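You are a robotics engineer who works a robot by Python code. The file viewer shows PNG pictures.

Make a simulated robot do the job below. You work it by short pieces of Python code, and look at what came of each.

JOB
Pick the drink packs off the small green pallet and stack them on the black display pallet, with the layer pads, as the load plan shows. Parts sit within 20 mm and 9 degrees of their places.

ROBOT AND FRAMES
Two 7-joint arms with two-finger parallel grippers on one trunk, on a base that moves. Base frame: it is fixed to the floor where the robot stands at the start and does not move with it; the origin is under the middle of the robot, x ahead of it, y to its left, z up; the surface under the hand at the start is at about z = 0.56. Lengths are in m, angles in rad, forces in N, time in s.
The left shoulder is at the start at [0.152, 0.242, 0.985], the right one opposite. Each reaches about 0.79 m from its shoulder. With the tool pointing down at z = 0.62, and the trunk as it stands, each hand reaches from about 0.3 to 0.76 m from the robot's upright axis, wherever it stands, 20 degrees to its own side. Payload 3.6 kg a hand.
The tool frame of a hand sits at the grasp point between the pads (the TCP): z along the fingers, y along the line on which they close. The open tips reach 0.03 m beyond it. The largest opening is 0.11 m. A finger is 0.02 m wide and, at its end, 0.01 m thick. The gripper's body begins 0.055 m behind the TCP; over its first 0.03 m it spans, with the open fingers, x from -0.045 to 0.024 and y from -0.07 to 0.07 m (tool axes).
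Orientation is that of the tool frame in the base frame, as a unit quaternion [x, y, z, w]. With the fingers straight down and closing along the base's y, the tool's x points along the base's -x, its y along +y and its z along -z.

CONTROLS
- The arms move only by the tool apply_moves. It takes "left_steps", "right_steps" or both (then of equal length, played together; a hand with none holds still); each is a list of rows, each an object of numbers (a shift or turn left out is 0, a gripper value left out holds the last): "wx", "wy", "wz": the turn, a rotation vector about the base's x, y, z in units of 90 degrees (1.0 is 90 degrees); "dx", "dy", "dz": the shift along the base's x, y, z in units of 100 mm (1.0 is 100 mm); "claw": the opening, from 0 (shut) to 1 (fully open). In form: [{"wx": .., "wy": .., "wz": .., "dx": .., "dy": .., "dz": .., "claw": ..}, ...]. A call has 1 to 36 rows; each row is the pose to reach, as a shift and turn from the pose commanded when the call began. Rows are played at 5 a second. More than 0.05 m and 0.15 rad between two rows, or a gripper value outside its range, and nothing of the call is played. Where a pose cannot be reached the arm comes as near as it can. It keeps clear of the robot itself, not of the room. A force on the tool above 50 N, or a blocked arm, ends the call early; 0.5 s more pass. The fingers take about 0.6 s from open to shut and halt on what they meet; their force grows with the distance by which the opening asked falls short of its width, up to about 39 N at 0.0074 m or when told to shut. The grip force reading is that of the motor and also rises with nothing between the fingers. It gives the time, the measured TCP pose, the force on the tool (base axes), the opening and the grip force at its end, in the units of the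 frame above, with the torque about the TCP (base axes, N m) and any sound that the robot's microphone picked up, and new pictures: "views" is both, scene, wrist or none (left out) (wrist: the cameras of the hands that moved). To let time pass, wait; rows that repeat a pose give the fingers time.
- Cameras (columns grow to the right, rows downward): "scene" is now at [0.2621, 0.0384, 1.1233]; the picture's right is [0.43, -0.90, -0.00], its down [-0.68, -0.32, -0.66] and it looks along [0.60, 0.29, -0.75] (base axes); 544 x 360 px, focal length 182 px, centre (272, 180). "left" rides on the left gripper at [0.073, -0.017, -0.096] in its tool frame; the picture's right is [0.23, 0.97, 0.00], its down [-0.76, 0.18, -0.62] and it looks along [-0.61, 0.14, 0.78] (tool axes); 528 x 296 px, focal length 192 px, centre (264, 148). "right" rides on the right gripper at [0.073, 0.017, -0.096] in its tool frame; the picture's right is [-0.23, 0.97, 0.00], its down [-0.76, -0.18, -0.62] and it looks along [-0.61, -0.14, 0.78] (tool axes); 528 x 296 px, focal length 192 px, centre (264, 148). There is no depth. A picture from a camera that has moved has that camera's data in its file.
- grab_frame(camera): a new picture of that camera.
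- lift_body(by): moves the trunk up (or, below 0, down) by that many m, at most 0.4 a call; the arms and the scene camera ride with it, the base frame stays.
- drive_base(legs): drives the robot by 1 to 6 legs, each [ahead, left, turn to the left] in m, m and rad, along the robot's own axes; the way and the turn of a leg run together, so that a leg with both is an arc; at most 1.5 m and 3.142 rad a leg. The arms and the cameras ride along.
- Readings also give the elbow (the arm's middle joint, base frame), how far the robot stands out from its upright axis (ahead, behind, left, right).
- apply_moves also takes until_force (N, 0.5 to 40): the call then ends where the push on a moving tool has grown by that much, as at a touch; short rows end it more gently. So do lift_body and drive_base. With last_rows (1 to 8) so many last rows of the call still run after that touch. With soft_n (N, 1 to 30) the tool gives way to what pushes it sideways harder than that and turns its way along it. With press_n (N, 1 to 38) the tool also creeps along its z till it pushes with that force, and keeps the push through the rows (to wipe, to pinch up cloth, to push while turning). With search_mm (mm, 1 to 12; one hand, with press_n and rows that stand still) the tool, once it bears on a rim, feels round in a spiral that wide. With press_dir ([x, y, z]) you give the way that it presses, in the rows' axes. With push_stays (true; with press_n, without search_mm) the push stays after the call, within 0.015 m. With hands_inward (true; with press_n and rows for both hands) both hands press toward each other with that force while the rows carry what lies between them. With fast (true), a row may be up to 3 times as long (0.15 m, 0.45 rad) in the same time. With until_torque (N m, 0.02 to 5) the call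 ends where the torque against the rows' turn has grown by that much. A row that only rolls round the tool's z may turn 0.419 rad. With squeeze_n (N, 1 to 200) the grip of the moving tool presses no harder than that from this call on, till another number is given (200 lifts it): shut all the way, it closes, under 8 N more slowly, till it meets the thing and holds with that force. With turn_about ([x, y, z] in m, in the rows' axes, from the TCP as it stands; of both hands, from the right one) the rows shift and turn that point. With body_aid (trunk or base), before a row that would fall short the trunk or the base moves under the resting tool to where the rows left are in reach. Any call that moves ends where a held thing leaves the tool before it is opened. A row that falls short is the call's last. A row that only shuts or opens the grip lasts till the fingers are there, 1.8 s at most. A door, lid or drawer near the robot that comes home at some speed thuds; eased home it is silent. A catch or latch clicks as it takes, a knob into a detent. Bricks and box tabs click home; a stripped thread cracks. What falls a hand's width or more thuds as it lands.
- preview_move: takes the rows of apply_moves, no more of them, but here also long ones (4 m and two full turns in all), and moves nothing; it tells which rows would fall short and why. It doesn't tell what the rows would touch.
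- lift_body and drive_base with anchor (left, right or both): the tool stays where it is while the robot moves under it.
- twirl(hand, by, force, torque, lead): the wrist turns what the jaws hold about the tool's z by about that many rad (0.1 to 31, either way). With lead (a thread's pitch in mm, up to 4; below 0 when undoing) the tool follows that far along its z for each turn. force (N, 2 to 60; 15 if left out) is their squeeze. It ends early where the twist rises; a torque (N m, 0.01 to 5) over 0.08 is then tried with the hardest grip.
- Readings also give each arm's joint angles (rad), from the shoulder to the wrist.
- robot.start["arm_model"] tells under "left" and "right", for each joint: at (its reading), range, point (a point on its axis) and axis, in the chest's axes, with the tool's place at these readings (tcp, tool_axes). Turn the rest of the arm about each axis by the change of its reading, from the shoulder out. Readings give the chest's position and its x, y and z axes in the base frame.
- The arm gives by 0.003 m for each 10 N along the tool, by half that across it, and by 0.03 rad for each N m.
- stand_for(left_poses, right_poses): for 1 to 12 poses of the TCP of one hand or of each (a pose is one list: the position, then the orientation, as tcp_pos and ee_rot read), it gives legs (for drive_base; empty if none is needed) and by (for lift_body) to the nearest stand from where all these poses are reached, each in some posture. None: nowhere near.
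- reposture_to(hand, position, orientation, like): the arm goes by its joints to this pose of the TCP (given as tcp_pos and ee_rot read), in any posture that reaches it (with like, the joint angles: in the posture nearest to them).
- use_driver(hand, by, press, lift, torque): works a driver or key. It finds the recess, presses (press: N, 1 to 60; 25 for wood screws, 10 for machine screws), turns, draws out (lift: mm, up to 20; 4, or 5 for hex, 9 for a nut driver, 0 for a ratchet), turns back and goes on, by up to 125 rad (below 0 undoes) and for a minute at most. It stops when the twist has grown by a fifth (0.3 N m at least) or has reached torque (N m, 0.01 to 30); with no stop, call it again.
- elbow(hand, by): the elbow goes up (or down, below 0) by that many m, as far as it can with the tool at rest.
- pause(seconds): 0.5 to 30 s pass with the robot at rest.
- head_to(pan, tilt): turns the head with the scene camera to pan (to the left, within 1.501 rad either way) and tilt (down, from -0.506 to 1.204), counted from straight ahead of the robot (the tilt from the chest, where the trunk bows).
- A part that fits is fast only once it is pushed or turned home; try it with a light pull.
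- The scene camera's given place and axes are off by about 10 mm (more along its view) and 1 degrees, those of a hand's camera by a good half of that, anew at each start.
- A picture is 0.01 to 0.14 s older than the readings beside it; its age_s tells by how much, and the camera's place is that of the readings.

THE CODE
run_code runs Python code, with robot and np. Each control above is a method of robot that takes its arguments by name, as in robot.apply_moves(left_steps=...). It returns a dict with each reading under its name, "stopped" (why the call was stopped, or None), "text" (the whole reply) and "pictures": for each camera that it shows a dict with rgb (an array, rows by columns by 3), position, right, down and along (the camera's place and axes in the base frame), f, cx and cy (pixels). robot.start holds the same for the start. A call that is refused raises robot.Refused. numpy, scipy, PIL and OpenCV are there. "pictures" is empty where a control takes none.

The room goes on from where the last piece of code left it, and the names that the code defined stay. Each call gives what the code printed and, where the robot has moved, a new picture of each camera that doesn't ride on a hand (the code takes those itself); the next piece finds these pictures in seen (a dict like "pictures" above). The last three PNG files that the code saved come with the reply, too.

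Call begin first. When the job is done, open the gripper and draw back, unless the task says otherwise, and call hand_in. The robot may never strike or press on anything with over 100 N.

Request:
begin()

```text
The code runs in /workdir/runs/start0.
clock: 0.0
left_tcp_pos: [0.159, 0.5981, 0.9039]
left_ee_rot: [0.0, 1.0, 0.0, 0.0]
left_force: [0.2, -0.6, 1.0]
left_moment: [0.04, 0.01, 0.01]
left_gripper_width: 0.1103
left_grip_force: 0.1
left_joint angles: [2.145, 0.574, 1.213, 2.005, 0.574, 2.14, -0.227]
left_elbow: [0.3937, 0.4335, 1.0426]
right_tcp_pos: [0.4051, 0.071, 0.9816]
right_ee_rot: [-0.001, 1.0, 0.0, -0.001]
right_force: [0.6, -0.9, 0.0]
right_moment: [0.01, -0.03, 0.01]
right_gripper_width: 0.1101
right_grip_force: 0.0
right_joint angles: [2.409, 0.003, -1.393, 1.682, -1.794, 2.07, -2.094]
right_elbow: [0.4304, -0.2125, 1.1272]
trunk travel left (down, up): [-0.106, 0.658]
robot x, y, heading: [-0.0022, -0.0019, -0.001]
stands out: [0.499, 0.27, 0.668, 0.298]
chest position: [0.1339, -0.0003, 0.9922]
chest axes: [[0.9284, -0.0001, -0.3715], [0.0, 1.0, -0.0002], [0.3715, 0.0002, 0.9284]]
head pan, tilt: [0.447, 0.85]
at 0 s; pictures: scene
```

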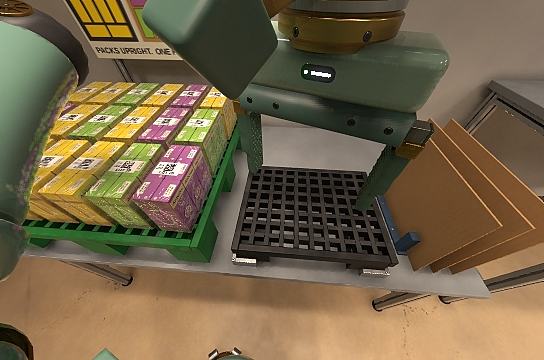

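```python
import numpy as np, cv2, json
from PIL import Image
for k,v in robot.start.items():
    if k not in ('pictures','text'): print(k, v)
print(robot.start['pictures'].keys())
for k,v in robot.start['pictures']['scene'].items():
    if k!='rgb': print(k,v)
def save(p,name,s=2):
    im=Image.fromarray(p['rgb'] if isinstance(p,dict) else p)
    im=im.resize((im.width*s,im.height*s),Image.LANCZOS); im.save(name)
for c in ['left','right']:
    r=robot.grab_frame(camera=c)
    print(r.keys())
    save(r['pictures'][c],c+'.png')
save(robot.start['pictures']['scene'],'scene.png',3)
```

```text
stopped None
clock 0.0
left_tcp_pos [0.159, 0.5981, 0.9039]
left_ee_rot [0.0, 1.0, 0.0, 0.0]
left_force [0.2, -0.6, 1.0]
left_moment [0.04, 0.01, 0.01]
left_gripper_width 0.1103
left_grip_force 0.1
left_joint angles [2.145, 0.574, 1.213, 2.005, 0.574, 2.14, -0.227]
left_elbow [0.3937, 0.4335, 1.0426]
right_tcp_pos [0.4051, 0.071, 0.9816]
right_ee_rot [-0.001, 1.0, 0.0, -0.001]
right_force [0.6, -0.9, 0.0]
right_moment [0.01, -0.03, 0.01]
right_gripper_width 0.1101
right_grip_force 0.0
right_joint angles [2.409, 0.003, -1.393, 1.682, -1.794, 2.07, -2.094]
right_elbow [0.4304, -0.2125, 1.1272]
trunk travel left (down, up) [-0.106, 0.658]
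robot x, y, heading [-0.0022, -0.0019, -0.001]
stands out [0.499, 0.27, 0.668, 0.298]
chest position [0.1339, -0.0003, 0.9922]
chest axes [[0.9284, -0.0001, -0.3715], [0.0, 1.0, -0.0002], [0.3715, 0.0002, 0.9284]]
head pan, tilt [0.447, 0.85]
arm_model {'left': {'at': [2.14501, 0.57386, 1.21353, 2.00626, 0.57456, 2.1396, -0.22777], 'range': [[-1.15192, 2.96706], [-0.40143, 2.56563], [-2.56563, 2.56563], [0.03491, 2.51327], [-2.86234, 2.86234], [-2.86234, 2.86234], [-3.00197, 3.00197]], 'point': [[0.0192, 0.1734, 0.0001], [0.0192, 0.2415, 0.0001], [0.0852, 0.2923, 0.0429], [0.2211, 0.4338, 0.1431], [0.1532, 0.5024, 0.1391], [-0.0146, 0.5973, 0.1044], [0.0059, 0.5973, 0.0534]], 'axis': [[0.0001, -1.0, -0.0002], [-0.5437, -0.0002, 0.8393], [-0.7048, -0.5428, -0.4568], [-0.3501, -0.2939, 0.8894], [0.8567, -0.4844, 0.1772], [-0.0042, -0.8437, 0.5368], [-0.3715, -0.0002, 0.9284]], 'slides': [False, False, False, False, False, False, False], 'tcp': [0.056, 0.5973, -0.072], 'tool_axes': [[-0.9284, 0.0, -0.3715], [-0.0001, 1.0, 0.0002], [0.3715, 0.0002, -0.9284]]}, 'right': {'at': [2.40803, 0.00384, -1.39295, 1.68337, -1.7935, 2.07083, -2.09405], 'range': [[-1.15192, 2.96706], [-0.40143, 2.56563], [-2.56563, 2.56563], [0.03491, 2.51327], [-2.86234, 2.86234], [-2.86234, 2.86234], [-3.00197, 3.00197]], 'point': [[0.0193, -0.1739, 0.0], [0.0193, -0.242, 0.0], [0.0819, -0.2423, 0.0696], [0.2242, -0.2145, 0.2355], [0.2245, -0.1212, 0.2608], [0.1846, 0.0704, 0.2681], [0.205, 0.0704, 0.217]], 'axis': [[0.0001, -1.0, -0.0002], [0.7433, 0.0002, -0.669], [0.669, -0.0039, 0.7433], [-0.732, -0.1771, 0.6579], [-0.2034, 0.9784, 0.0371], [-0.5109, 0.4332, -0.7425], [0.3711, 0.0006, -0.9286]], 'slides': [False, False, False, False, False, False, False], 'tcp': [0.2551, 0.0705, 0.0916], 'tool_axes':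 [[-0.9286, 0.0002, -0.3711], [-0.0001, 1.0, 0.0006], [0.3711, 0.0006, -0.9286]]}}
dict_keys(['scene', 'right', 'left'])
position [0.2621 0.0384 1.1233]
right [ 4.322e-01 -9.018e-01 -1.000e-04]
down [-0.6775 -0.3246 -0.66  ]
along [ 0.5952  0.2853 -0.7512]
f 182.3
cx 272.0
cy 180.0
age_s 0.017
dict_keys(['stopped', 'text', 'taken', 'pictures'])
dict_keys(['stopped', 'text', 'taken', 'pictures'])
at 0 s; pictures: left.png, right.png, scene.png
```

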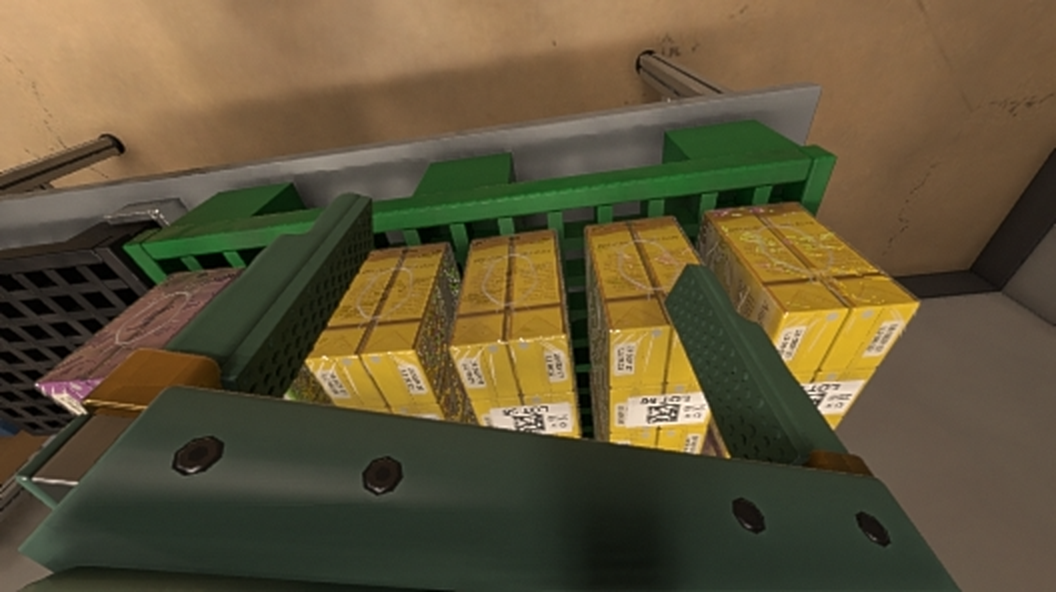

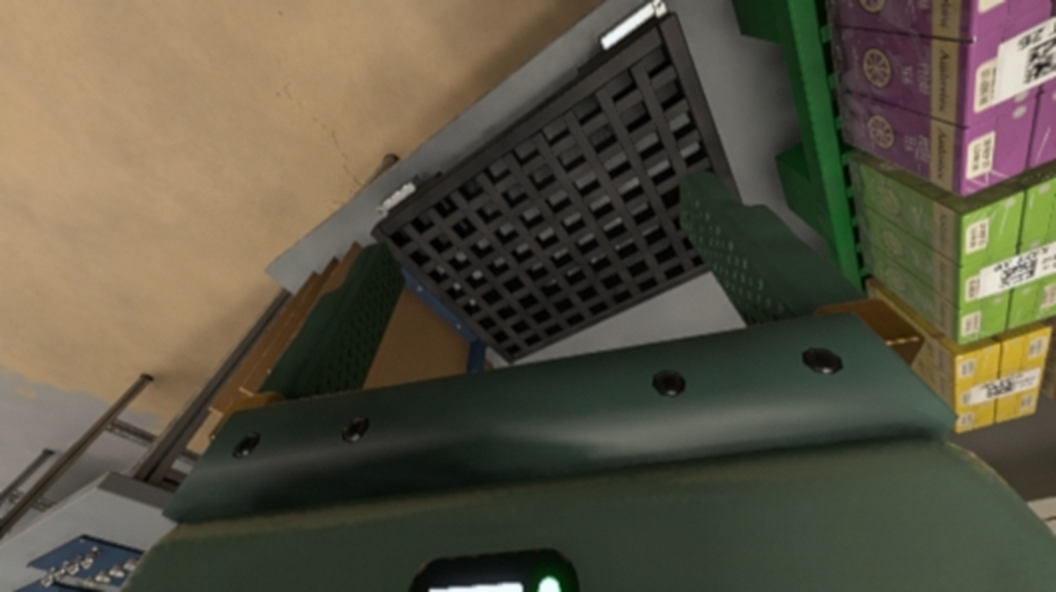

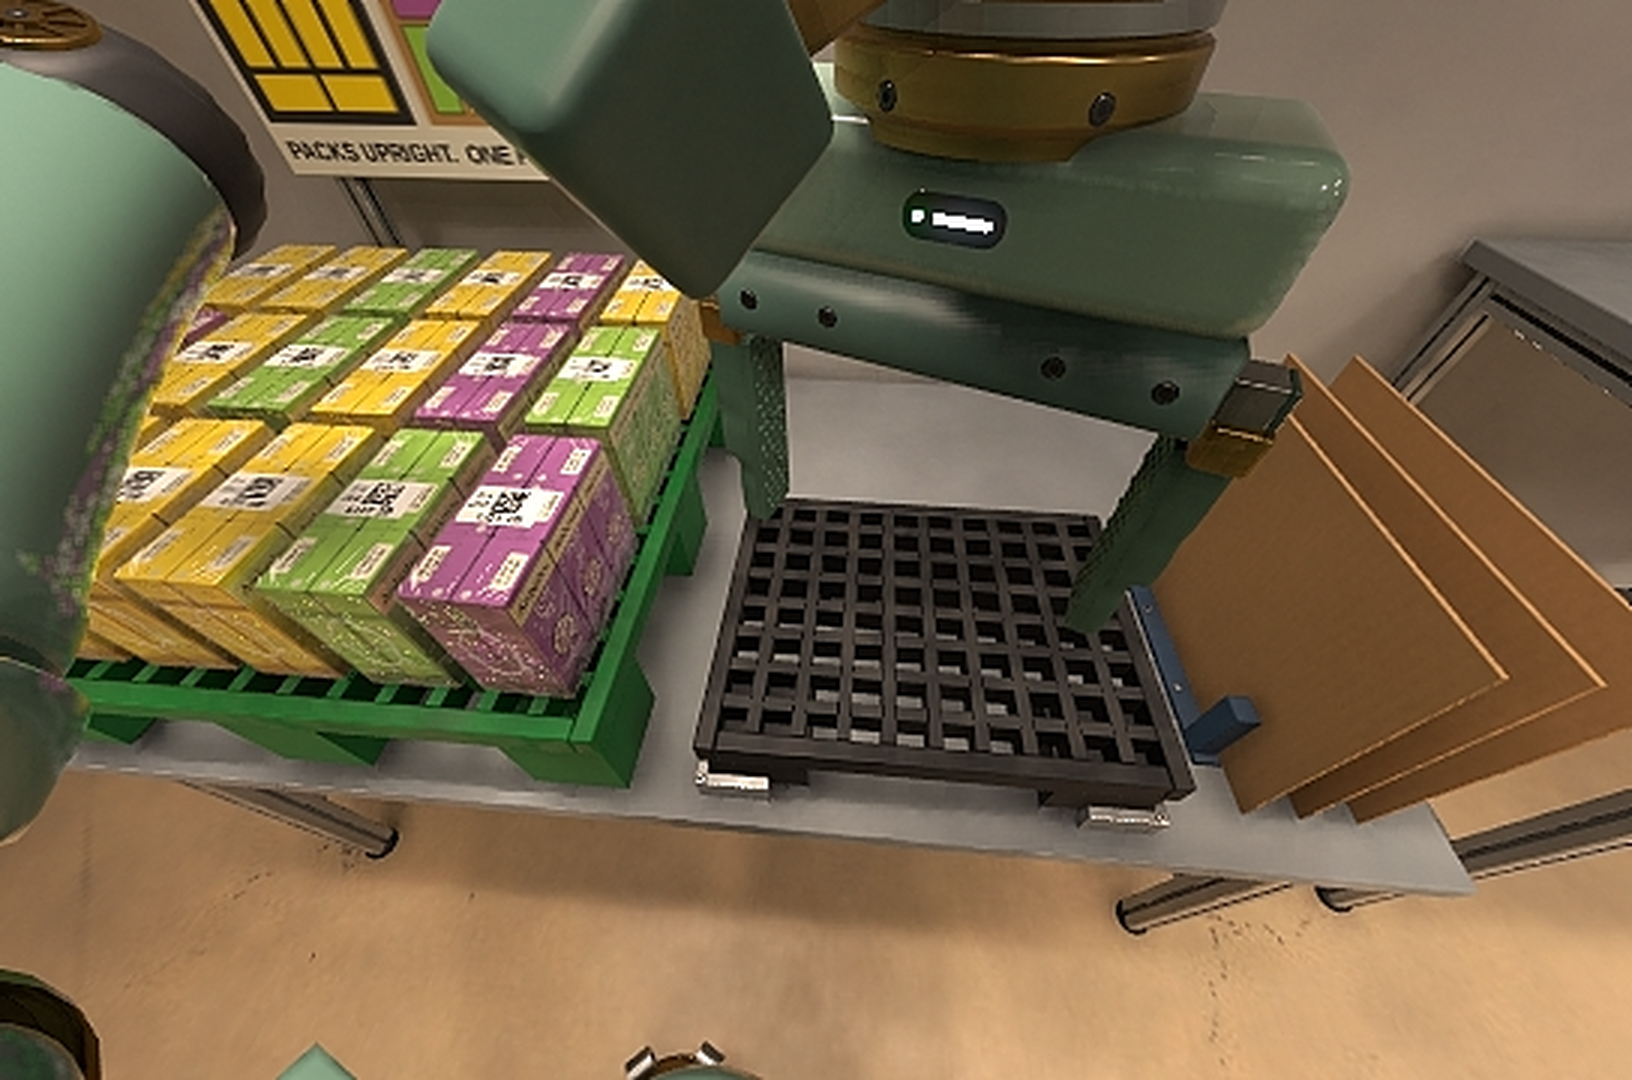

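```python
from scipy.spatial.transform import Rotation as Rot
import time
S=dict(robot.start)
def upd(r):
    for k,v in r.items():
        if k not in('pictures','text'): S[k]=v
    return r
def pose(h):
    return np.array(S[h+'_tcp_pos']), Rot.from_quat(S[h+'_ee_rot'])
def rows_for(d,rv=(0,0,0),claw=None,step=0.04,rstep=0.13,hold=0,n=None):
    d=np.array(d,float); rv=np.array(rv,float)
    if n is None: n=max(1,int(np.ceil(max(np.linalg.norm(d)/step,np.linalg.norm(rv)/rstep))))
    rows=[]
    for i in list(range(1,n+1))+[n]*hold:
        t=i/n
        row=dict(dx=d[0]*t*10,dy=d[1]*t*10,dz=d[2]*t*10,wx=rv[0]*t/(np.pi/2),wy=rv[1]*t/(np.pi/2),wz=rv[2]*t/(np.pi/2))
        if claw is not None: row['claw']=claw
        rows.append({k:float(v) for k,v in row.items()})
    return rows
r=upd(robot.apply_moves(right_steps=rows_for([-0.05,-0.33,0.03])))
print(r['text'])
r=upd(robot.head_to(pan=0.6,tilt=0.1))
print(r['text'])
save(r['pictures']['scene'],'scene.png',3)
```

```text
clock: 2.5
left_tcp_pos: [0.1587, 0.5979, 0.9041]
left_ee_rot: [0.0, 1.0, 0.0, -0.001]
left_force: [-0.2, -0.2, 1.1]
left_moment: [0.0, -0.02, 0.01]
left_gripper_width: 0.1103
left_grip_force: 0.0
left_joint angles: [2.145, 0.574, 1.213, 2.007, 0.574, 2.14, -0.229]
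left_elbow: [0.3937, 0.4335, 1.0426]
right_tcp_pos: [0.3583, -0.2578, 1.011]
right_ee_rot: [-0.001, 1.0, 0.001, -0.001]
right_force: [-0.1, -0.6, 0.8]
right_moment: [0.04, 0.02, 0.0]
right_gripper_width: 0.1101
right_grip_force: 0.1
right_joint angles: [2.604, 1.127, -1.388, 2.302, -1.761, 2.463, -2.754]
right_elbow: [0.2758, -0.5126, 1.0856]
right joints allow a turn about the tool's z of: [5.934, -0.175]
trunk travel left (down, up): [-0.106, 0.658]
robot x, y, heading: [-0.0022, -0.0019, -0.001]
stands out: [0.457, 0.27, 0.668, 0.575]
chest position: [0.1339, -0.0003, 0.9922]
chest axes: [[0.9284, 0.0, -0.3715], [-0.0001, 1.0, -0.0002], [0.3715, 0.0002, 0.9284]]
head pan, tilt: [0.447, 0.85]
clock: 4.0
left_tcp_pos: [0.1587, 0.5977, 0.9042]
left_ee_rot: [0.0, 1.0, 0.0, -0.001]
left_force: [0.3, 0.5, -0.2]
left_moment: [-0.01, -0.01, -0.03]
left_gripper_width: 0.1103
left_grip_force: 0.1
left_joint angles: [2.145, 0.574, 1.213, 2.007, 0.574, 2.14, -0.229]
left_elbow: [0.3937, 0.4335, 1.0426]
right_tcp_pos: [0.3584, -0.2579, 1.011]
right_ee_rot: [-0.001, 1.0, 0.0, -0.001]
right_force: [-0.3, -0.8, 0.1]
right_moment: [-0.02, -0.04, 0.02]
right_gripper_width: 0.1101
right_grip_force: 0.0
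right_joint angles: [2.604, 1.126, -1.389, 2.302, -1.763, 2.463, -2.756]
right_elbow: [0.2751, -0.5092, 1.0883]
trunk travel left (down, up): [-0.106, 0.658]
robot x, y, heading: [-0.0022, -0.0019, -0.001]
stands out: [0.457, 0.27, 0.667, 0.575]
chest position: [0.1338, -0.0004, 0.9922]
chest axes: [[0.9285, 0.0, -0.3714], [0.0, 1.0, -0.0001], [0.3714, 0.0001, 0.9285]]
head pan, tilt: [0.6, 0.099]
at 4 s; pictures: scene, scene.png
```

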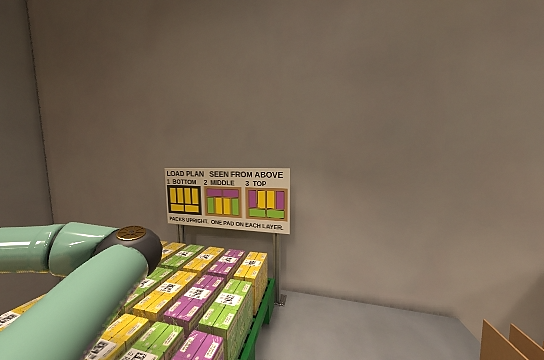

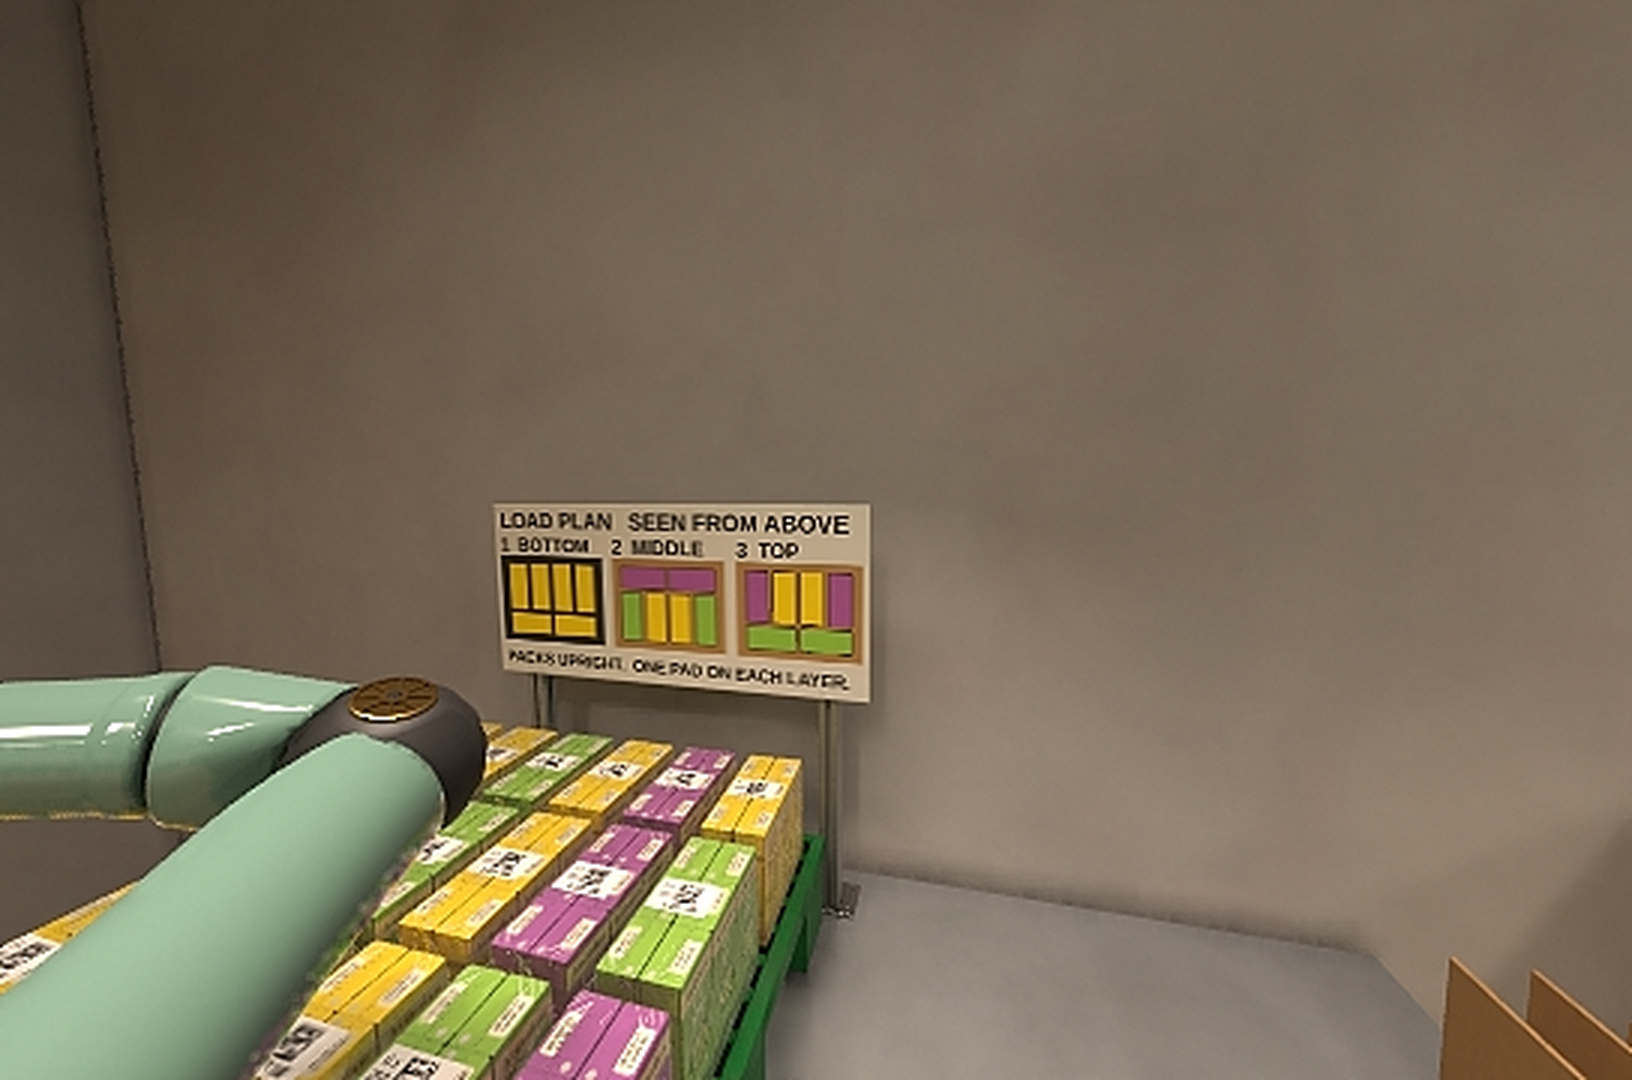

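```python
PIC={}
PIC['plan0']=r['pictures']['scene']
r=upd(robot.lift_body(by=0.25))
print(r['text'])
r=upd(robot.head_to(pan=0.35,tilt=0.75))
PIC['ov0']=r['pictures']['scene']
save(r['pictures']['scene'],'a.png',3)
r=upd(robot.head_to(pan=-0.5,tilt=0.75))
PIC['ov1']=r['pictures']['scene']
save(r['pictures']['scene'],'b.png',3)
r=upd(robot.head_to(pan=1.1,tilt=0.75))
PIC['ov2']=r['pictures']['scene']
save(r['pictures']['scene'],'c.png',3)
```

```text
clock: 7.7
left_tcp_pos: [0.1602, 0.5982, 1.1542]
left_ee_rot: [0.0, 1.0, -0.001, -0.002]
left_force: [-0.3, -0.5, 0.2]
left_moment: [-0.02, 0.0, 0.02]
left_gripper_width: 0.1103
left_grip_force: 0.1
left_joint angles: [1.822, 0.351, 1.279, 1.95, 0.595, 2.157, 0.051]
left_elbow: [0.3341, 0.3736, 1.2911]
right_tcp_pos: [0.3562, -0.2589, 1.2606]
right_ee_rot: [-0.001, 1.0, 0.003, 0.001]
right_force: [-0.1, 0.9, 0.5]
right_moment: [-0.03, 0.02, 0.02]
right_gripper_width: 0.1101
right_grip_force: 0.0
right_joint angles: [2.311, 1.011, -1.592, 2.032, -1.913, 2.377, -2.934]
right_elbow: [0.2105, -0.4904, 1.3519]
trunk travel left (down, up): [-0.356, 0.408]
robot x, y, heading: [-0.0021, -0.0019, -0.001]
stands out: [0.41, 0.27, 0.668, 0.555]
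chest position: [0.0381, 0.0003, 1.2399]
chest axes: [[0.9946, 0.0, -0.104], [0.0, 1.0, -0.0001], [0.104, 0.0001, 0.9946]]
head pan, tilt: [0.6, 0.099]
at 13 s; pictures: scene, a.png, b.png, c.png
```

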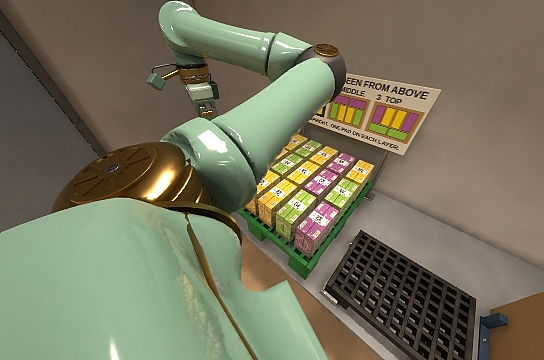

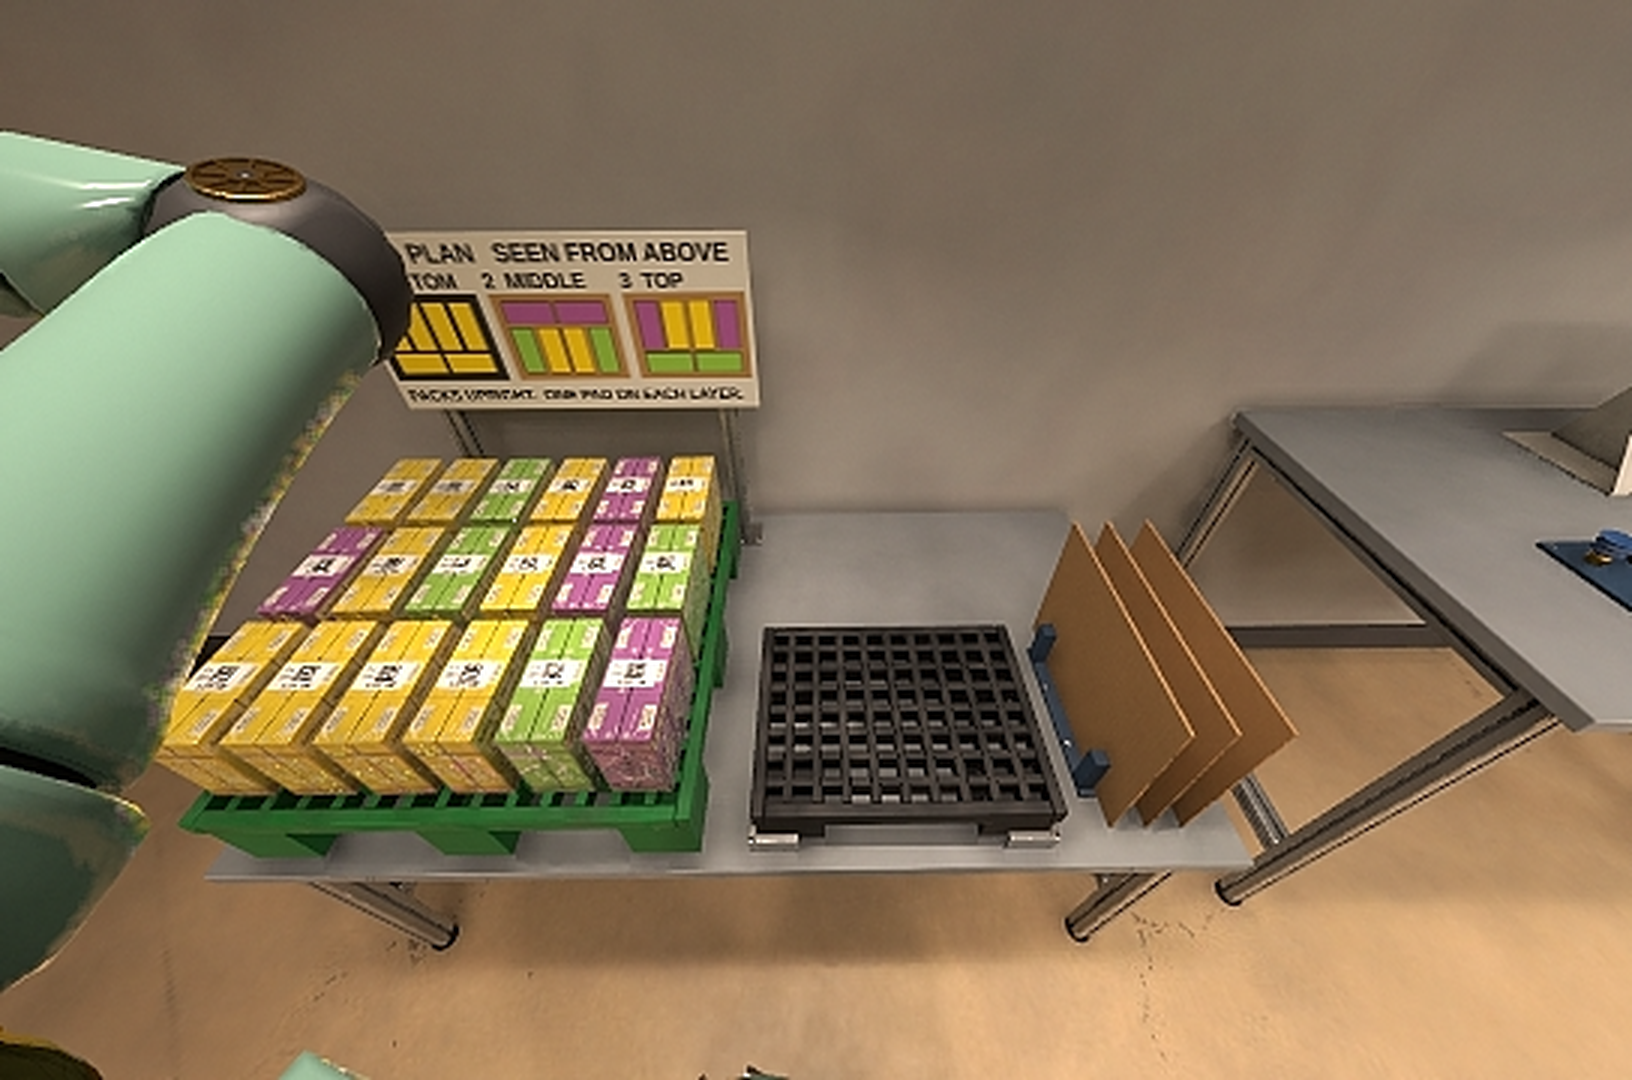

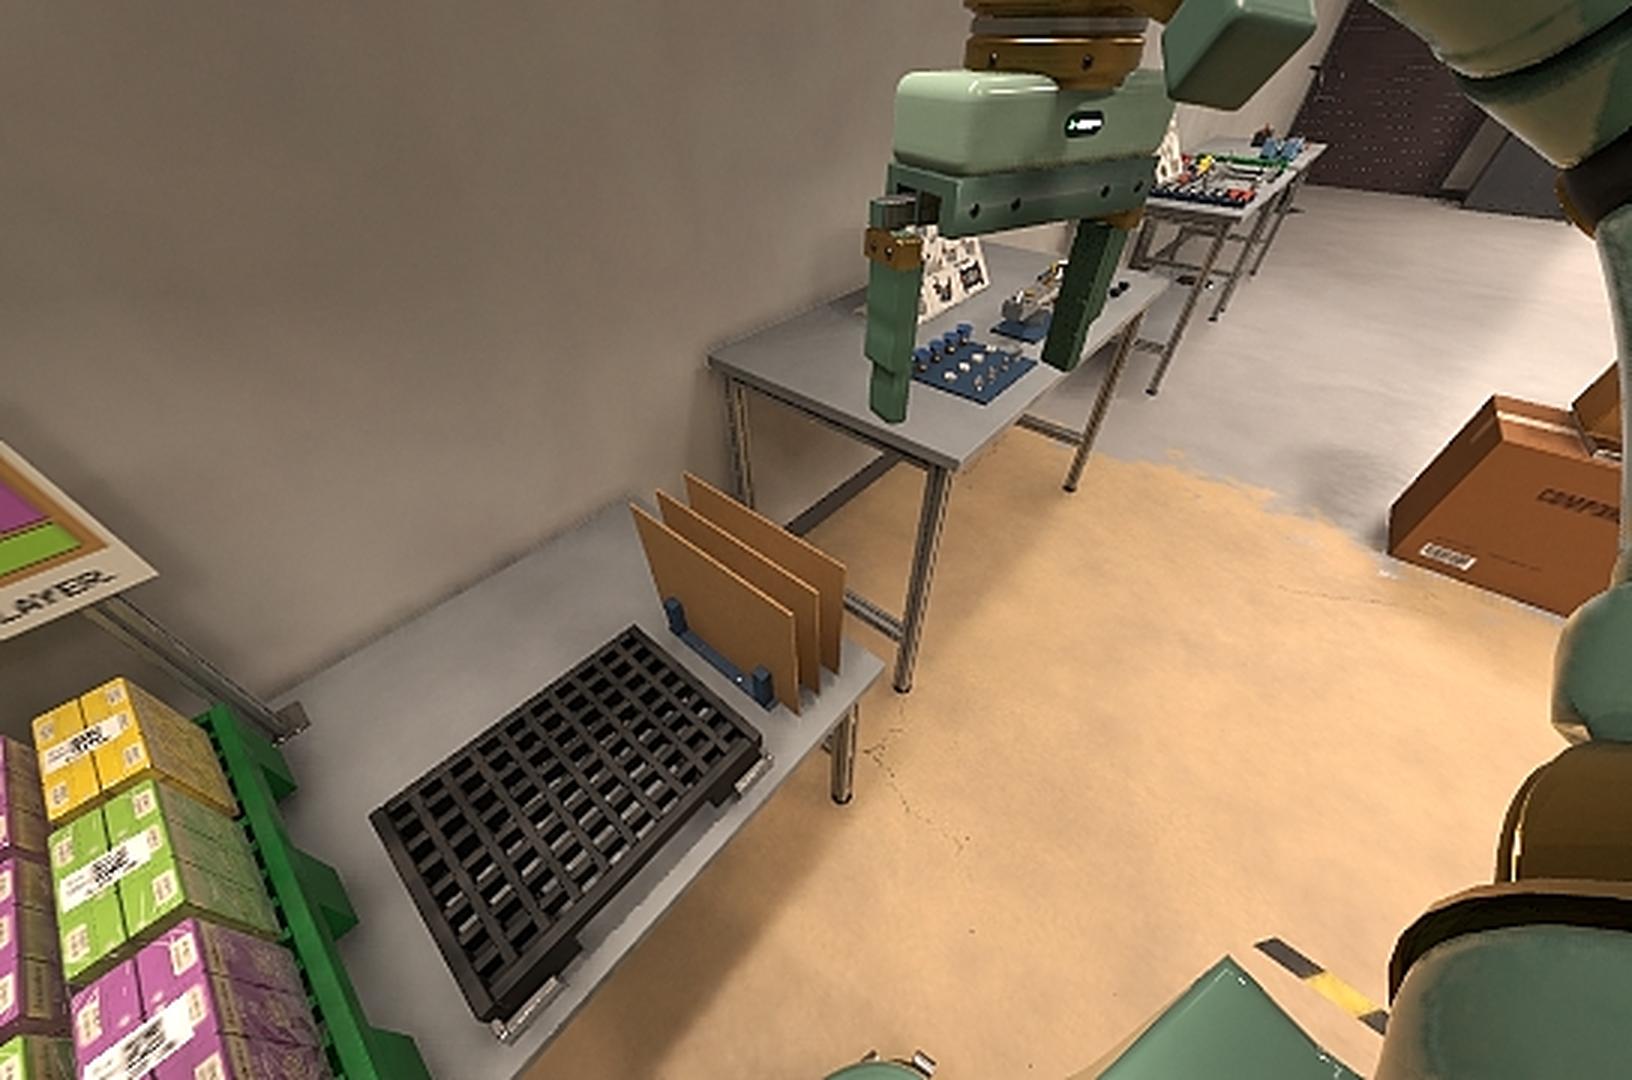

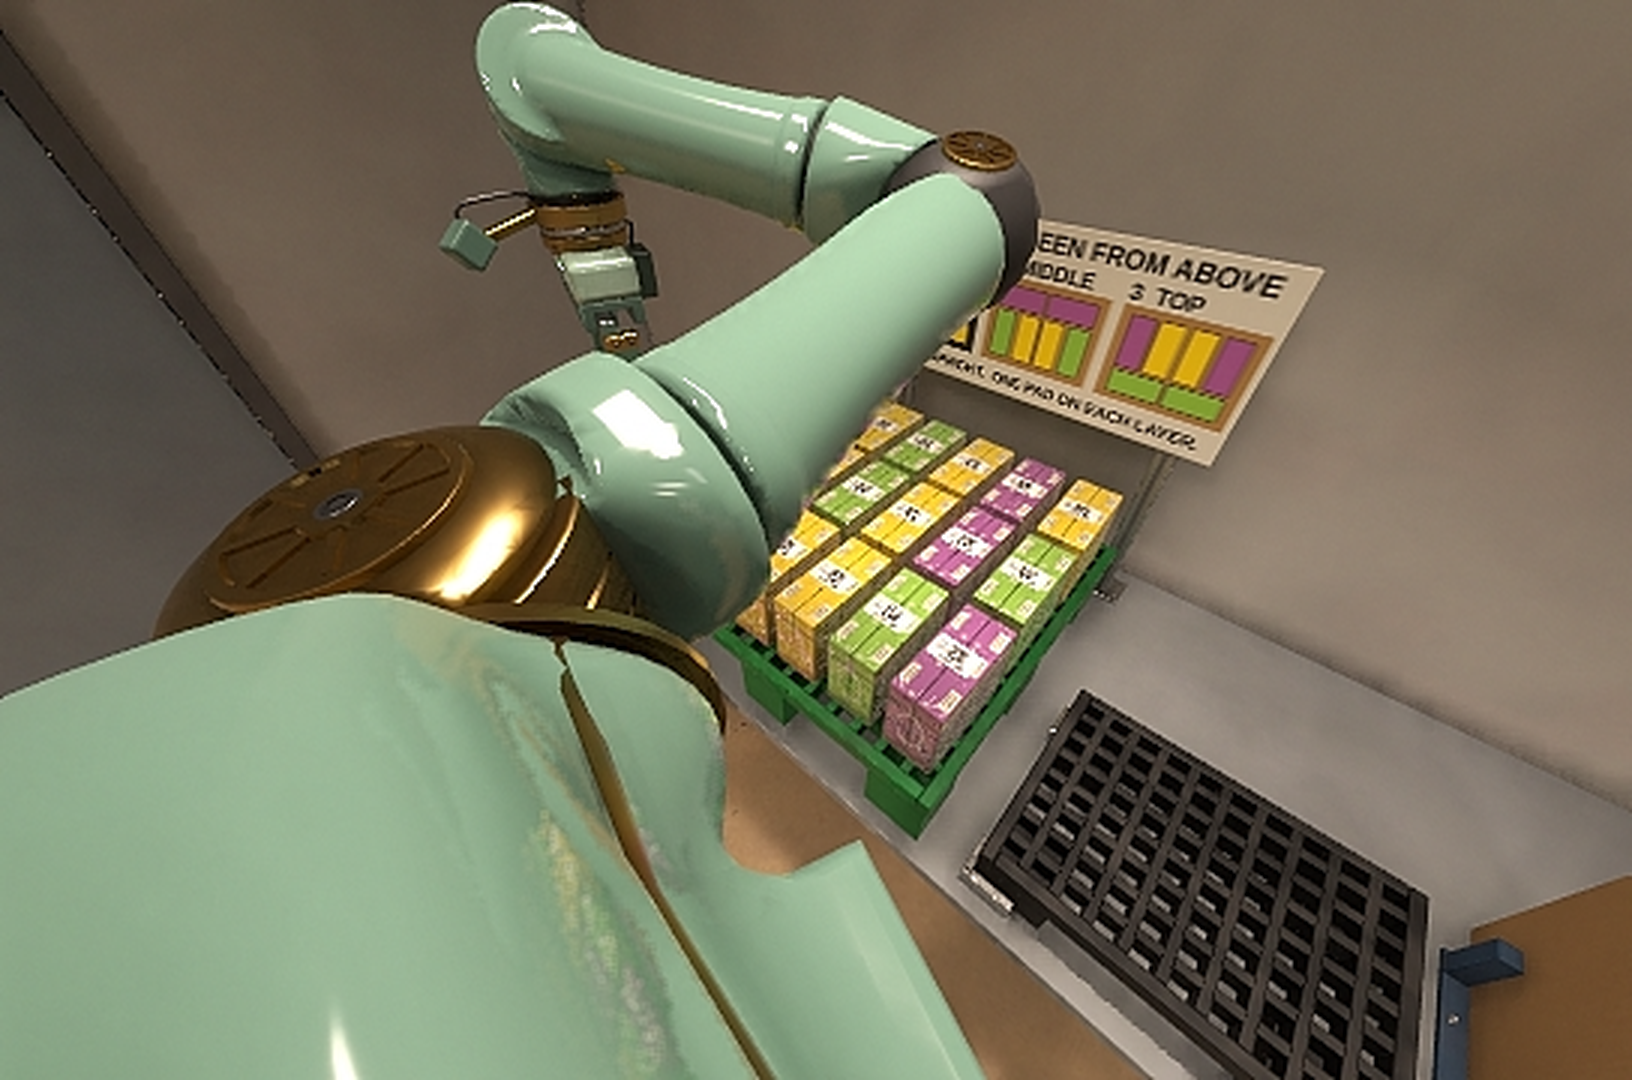

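```python
PIC['s0']=robot.start['pictures']['scene']
def ray(p,uv,s=1):
    u,v=uv[0]/s,uv[1]/s
    d=np.array(p['along'])+np.array(p['right'])*(u-p['cx'])/p['f']+np.array(p['down'])*(v-p['cy'])/p['f']
    return np.array(p['position'],float),d/np.linalg.norm(d)
def onz(p,uv,z,s=1):
    o,d=ray(p,uv,s); return o+d*(z-o[2])/d[2]
def proj(p,X):
    X=np.atleast_2d(X)-np.array(p['position'])
    z=X@np.array(p['along'])
    return np.stack([p['cx']+p['f']*(X@np.array(p['right']))/z,p['cy']+p['f']*(X@np.array(p['down']))/z],-1)
def tri(obs,s=3):
    A=np.zeros((3,3));b=np.zeros(3)
    for p,uv in obs:
        o,d=ray(p,uv,s); M=np.eye(3)-np.outer(d,d); A+=M; b+=M@o
    X=np.linalg.solve(A,b)
    return X,[np.round(proj(p,X)[0]-np.array(uv)/s,1).tolist() for p,uv in obs]
np.set_printoptions(precision=4,suppress=True)
s0,o0,o1,o2,p0=[PIC[k] for k in ['s0','ov0','ov1','ov2','plan0']]
for k in PIC: print(k,PIC[k]['position'])
print('FL',tri([(s0,(695,748)),(o0,(750,820)),(o1,(490,1022)),(o2,(973,853))]))
print('FR',tri([(s0,(1195,793)),(o0,(1068,817)),(o1,(762,737))]))
print('BR',tri([(s0,(1100,517)),(o0,(1005,626)),(o1,(635,624)),(o2,(1428,896))]))
print('BL',tri([(o0,(763,628)),(o1,(370,817)),(o2,(1083,690))]))
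print('purple FL',tri([(s0,(398,595)),(o0,(584,742)),(o2,(888,690))]))
print('purple FR',tri([(s0,(507,610)),(o0,(657,742)),(o2,(938,724))]))
print('purple BR',tri([(s0,(600,438)),(o0,(680,618)),(o2,(1016,628)),(o1,(190,918))]))
print('purple bottom FR',tri([(s0,(575,697)),(o0,(673,792))]))
print('pad1 top front',tri([(s0,(1508,679)),(o0,(1195,738)),(o1,(793,613))]))
print('pad1 top back',tri([(o0,(1075,523)),(o1,(631,504)),(p0,(1452,958))]))
print('pad1 bot front',tri([(s0,(1247,812)),(o0,(1111,827)),(o1,(797,714))]))
print('pad2 top front',tri([(s0,(1605,686)),(o0,(1241,735)),(o1,(818,592))]))
print('pad2 top back',tri([(s0,(1290,354)),(o0,(1108,522)),(o1,(657,490)),(p0,(1533,971))]))
print('pad3 top front',tri([(o0,(1297,734)),(o1,(845,568))]))
print('pad3 top back',tri([(s0,(1357,357)),(o0,(1147,521)),(o1,(685,473))]))
print('table FR',tri([(s0,(1473,888)),(o0,(1254,866)),(o1,(885,660))]))
print('plan TR',tri([(p0,(871,504)),(o0,(747,231)),(o2,(1325,268))]))
print('plan BR',tri([(p0,(869,702)),(o0,(760,407)),(o2,(1212,465))]))
```

```text
plan0 [0.2709 0.0605 1.2001]
ov0 [0.1468 0.0326 1.3911]
ov1 [ 0.1411 -0.0449  1.3909]
ov2 [0.1011 0.0839 1.3909]
s0 [0.2621 0.0384 1.1233]
FL (array([0.3598, 0.1962, 0.6901]), [[-2.2, 2.3], [0.1, -0.4], [0.8, -3.8], [-0.8, -0.0]])
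FR (array([ 0.4801, -0.1509,  0.7211]), [[1.5, 2.1], [-1.9, -0.6], [0.4, -1.1]])
BR (array([ 0.736 , -0.0557,  0.7271]), [[0.9, -1.9], [-0.4, -0.0], [0.7, -0.8], [-3.3, 0.6]])
BL (array([0.5651, 0.2644, 0.7846]), [[0.2, 0.2], [-0.9, -0.9], [-0.6, 0.7]])
purple FL (array([0.3225, 0.3467, 0.855 ]), [[-1.8, 1.9], [1.9, -0.7], [-0.5, -1.1]])
purple FR (array([0.3481, 0.2843, 0.8501]), [[-0.0, 0.2], [-0.3, -0.6], [-0.0, 0.6]])
purple BR (array([0.4944, 0.3415, 0.8598]), [[-2.6, -1.3], [-0.2, -0.6], [-2.0, 1.1], [4.8, -4.7]])
purple bottom FR (array([0.3507, 0.2929, 0.7149]), [[-0.3, 1.2], [0.1, -0.8]])
pad1 top front (array([ 0.5368, -0.2309,  0.862 ]), [[2.3, 1.2], [-2.2, -0.9], [0.8, -0.5]])
pad1 top back (array([ 0.8312, -0.1102,  0.8681]), [[-0.8, 1.0], [1.4, 0.3], [-2.5, -5.0]])
pad1 bot front (array([ 0.5242, -0.2237,  0.6464]), [[1.4, 1.5], [-1.9, -0.8], [0.6, -0.7]])
pad2 top front (array([ 0.5551, -0.2758,  0.8609]), [[2.2, 0.9], [-2.3, -0.2], [0.7, -0.8]])
pad2 top back (array([ 0.8574, -0.1556,  0.8618]), [[1.1, 0.3], [-1.2, 1.1], [1.1, 0.0], [-3.5, -5.0]])
pad3 top front (array([ 0.5217, -0.2899,  0.9271]), [[-0.1, 0.7], [-0.2, -0.5]])
pad3 top back (array([ 0.885 , -0.2094,  0.8611]), [[0.4, -0.8], [-1.3, 0.4], [0.9, -0.5]])
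table FR (array([ 0.5656, -0.4151,  0.5968]), [[1.4, 1.9], [-2.0, -1.6], [0.7, -0.3]])
plan TR (array([0.9736, 0.4431, 1.1745]), [[0.2, -0.5], [0.9, -0.6], [-2.4, 1.1]])
plan BR (array([0.9685, 0.4392, 0.8838]), [[0.4, -1.6], [1.1, -0.4], [-2.8, 1.1]])
at 13 s; pictures: none, as the robot has not moved
```

```python
for nm,uv,uv2 in [('FL',(750,820),(695,748)),('FR',(1068,817),(1195,793)),('BR',(1005,626),(1100,517)),('BL',(763,628),(755,497))]:
    print(nm,onz(o0,uv,0.56,3),onz(s0,uv2,0.56,3))
for z in (0.5,0.52):
  for nm,uv in [('tFL',(207,878)),('tFR',(1254,866)),('tBR',(1065,510))]:
    print(nm,onz(o0,uv,z,3))
print(robot.start['text'])
```

```text
FL [0.3978 0.2264 0.56  ] [0.3981 0.2415 0.56  ]
FR [ 0.5604 -0.2031  0.56  ] [ 0.572  -0.2227  0.56  ]
BR [ 0.8847 -0.0802  0.56  ] [ 0.9224 -0.0934  0.56  ]
BL [0.7206 0.3515 0.56  ] [0.7456 0.3698 0.56  ]
tFL [0.0744 0.9392 0.5   ]
tFR [ 0.6123 -0.4766  0.5   ]
tBR [ 1.3713 -0.1915  0.5   ]
tFL [0.076  0.9188 0.52  ]
tFR [ 0.6019 -0.4651  0.52  ]
tBR [ 1.3438 -0.1865  0.52  ]
clock: 0.0
left_tcp_pos: [0.159, 0.5981, 0.9039]
left_ee_rot: [0.0, 1.0, 0.0, 0.0]
left_force: [0.2, -0.6, 1.0]
left_moment: [0.04, 0.01, 0.01]
left_gripper_width: 0.1103
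left_grip_force: 0.1
left_joint angles: [2.145, 0.574, 1.213, 2.005, 0.574, 2.14, -0.227]
left_elbow: [0.3937, 0.4335, 1.0426]
right_tcp_pos: [0.4051, 0.071, 0.9816]
right_ee_rot: [-0.001, 1.0, 0.0, -0.001]
right_force: [0.6, -0.9, 0.0]
right_moment: [0.01, -0.03, 0.01]
right_gripper_width: 0.1101
right_grip_force: 0.0
right_joint angles: [2.409, 0.003, -1.393, 1.682, -1.794, 2.07, -2.094]
right_elbow: [0.4304, -0.2125, 1.1272]
trunk travel left (down, up): [-0.106, 0.658]
robot x, y, heading: [-0.0022, -0.0019, -0.001]
stands out: [0.499, 0.27, 0.668, 0.298]
chest position: [0.1339, -0.0003, 0.9922]
chest axes: [[0.9284, -0.0001, -0.3715], [0.0, 1.0, -0.0002], [0.3715, 0.0002, 0.9284]]
head pan, tilt: [0.447, 0.85]
at 13 s; pictures: none, as the robot has not moved
```

```python
CAL=[]  # calibration pictures
def addcal(cam,p):
    q=dict(p); q['cam']=cam; q['state']={k:S[k] for k in S if k not in('arm_model',)}; CAL.append(q); return q
for k in ['s0','plan0','ov0','ov1','ov2']:
    q=dict(PIC[k]); q['cam']='scene'; CAL.append(q)
def look(pan,tilt,name=None,s=3):
    r=upd(robot.head_to(pan=pan,tilt=tilt))
    p=robot.grab_frame(camera='scene')['pictures']['scene']
    q=addcal('scene',p)
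    if name: save(p,name,s)
    return q
r=upd(robot.drive_base(legs=[[0,0,0.355]]))
print(r['text'])
look(0,0.8,'a.png')
r=upd(robot.drive_base(legs=[[0,0.3,0]]))
print(r['text'])
look(-0.3,0.8,'b.png')
look(0.1,0.6)
r=upd(robot.drive_base(legs=[[0,0.25,0]]))
print(r['text'])
look(-0.4,0.8)
look(0.0,0.7,'c.png')
```

```text
clock: 14.1
left_tcp_pos: [-0.058, 0.6167, 1.1539]
left_ee_rot: [-0.177, 0.984, -0.002, -0.001]
left_force: [0.8, -0.1, -0.1]
left_moment: [-0.01, 0.01, -0.01]
left_gripper_width: 0.1103
left_grip_force: 0.1
left_joint angles: [1.826, 0.351, 1.279, 1.95, 0.593, 2.159, 0.051]
left_elbow: [0.1862, 0.4686, 1.2906]
right_tcp_pos: [0.4233, -0.119, 1.2621]
right_ee_rot: [-0.177, 0.984, -0.001, 0.0]
right_force: [-0.2, 0.0, 0.1]
right_moment: [0.02, -0.04, 0.01]
right_gripper_width: 0.1101
right_grip_force: 0.0
right_joint angles: [2.316, 1.005, -1.595, 2.028, -1.916, 2.384, -2.937]
right_elbow: [0.3683, -0.3887, 1.354]
trunk travel left (down, up): [-0.354, 0.409]
robot x, y, heading: [0.0003, -0.0038, 0.355]
stands out: [0.409, 0.301, 0.669, 0.553]
chest position: [0.0351, 0.0141, 1.2417]
chest axes: [[0.9328, 0.3453, -0.1035], [-0.3472, 0.9378, -0.0007], [0.0968, 0.0366, 0.9946]]
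head pan, tilt: [1.101, 0.75]
clock: 18.4
left_tcp_pos: [-0.1613, 0.8971, 1.1545]
left_ee_rot: [-0.176, 0.984, 0.0, -0.002]
left_force: [0.3, -0.1, -0.4]
left_moment: [0.01, 0.01, -0.01]
left_gripper_width: 0.1103
left_grip_force: 0.1
left_joint angles: [1.826, 0.349, 1.279, 1.95, 0.593, 2.159, 0.052]
left_elbow: [0.083, 0.751, 1.2907]
right_tcp_pos: [0.3202, 0.1602, 1.2612]
right_ee_rot: [-0.177, 0.984, 0.001, -0.001]
right_force: [0.3, 0.2, -0.2]
right_moment: [0.02, 0.04, 0.01]
right_gripper_width: 0.1101
right_grip_force: 0.0
right_joint angles: [2.316, 1.007, -1.595, 2.03, -1.916, 2.384, -2.937]
right_elbow: [0.2632, -0.1043, 1.3545]
trunk travel left (down, up): [-0.354, 0.409]
robot x, y, heading: [-0.1031, 0.2825, 0.354]
stands out: [0.409, 0.301, 0.667, 0.556]
chest position: [-0.0674, 0.2921, 1.2404]
chest axes: [[0.9326, 0.3456, -0.1036], [-0.3474, 0.9377, 0.001], [0.0975, 0.0351, 0.9946]]
head pan, tilt: [0.002, 0.801]
clock: 22.8
left_tcp_pos: [-0.2486, 1.1342, 1.1522]
left_ee_rot: [-0.176, 0.984, -0.002, -0.001]
left_force: [-0.7, 0.5, -0.5]
left_moment: [-0.02, -0.03, -0.01]
left_gripper_width: 0.1103
left_grip_force: 0.0
left_joint angles: [1.826, 0.351, 1.279, 1.948, 0.593, 2.159, 0.052]
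left_elbow: [-0.0028, 0.9825, 1.2901]
right_tcp_pos: [0.231, 0.3974, 1.2619]
right_ee_rot: [-0.176, 0.984, -0.001, 0.0]
right_force: [-0.2, 0.5, 1.1]
right_moment: [-0.02, -0.01, -0.01]
right_gripper_width: 0.1101
right_grip_force: 0.0
right_joint angles: [2.316, 1.005, -1.595, 2.03, -1.916, 2.384, -2.937]
right_elbow: [0.1738, 0.1294, 1.3539]
trunk travel left (down, up): [-0.354, 0.409]
robot x, y, heading: [-0.1892, 0.5182, 0.355]
stands out: [0.409, 0.301, 0.67, 0.552]
chest position: [-0.1575, 0.5313, 1.2397]
chest axes: [[0.9332, 0.3441, -0.1036], [-0.3461, 0.9382, -0.0019], [0.0965, 0.0377, 0.9946]]
head pan, tilt: [0.099, 0.602]
at 25 s; pictures: scene, a.png, b.png, c.png
```

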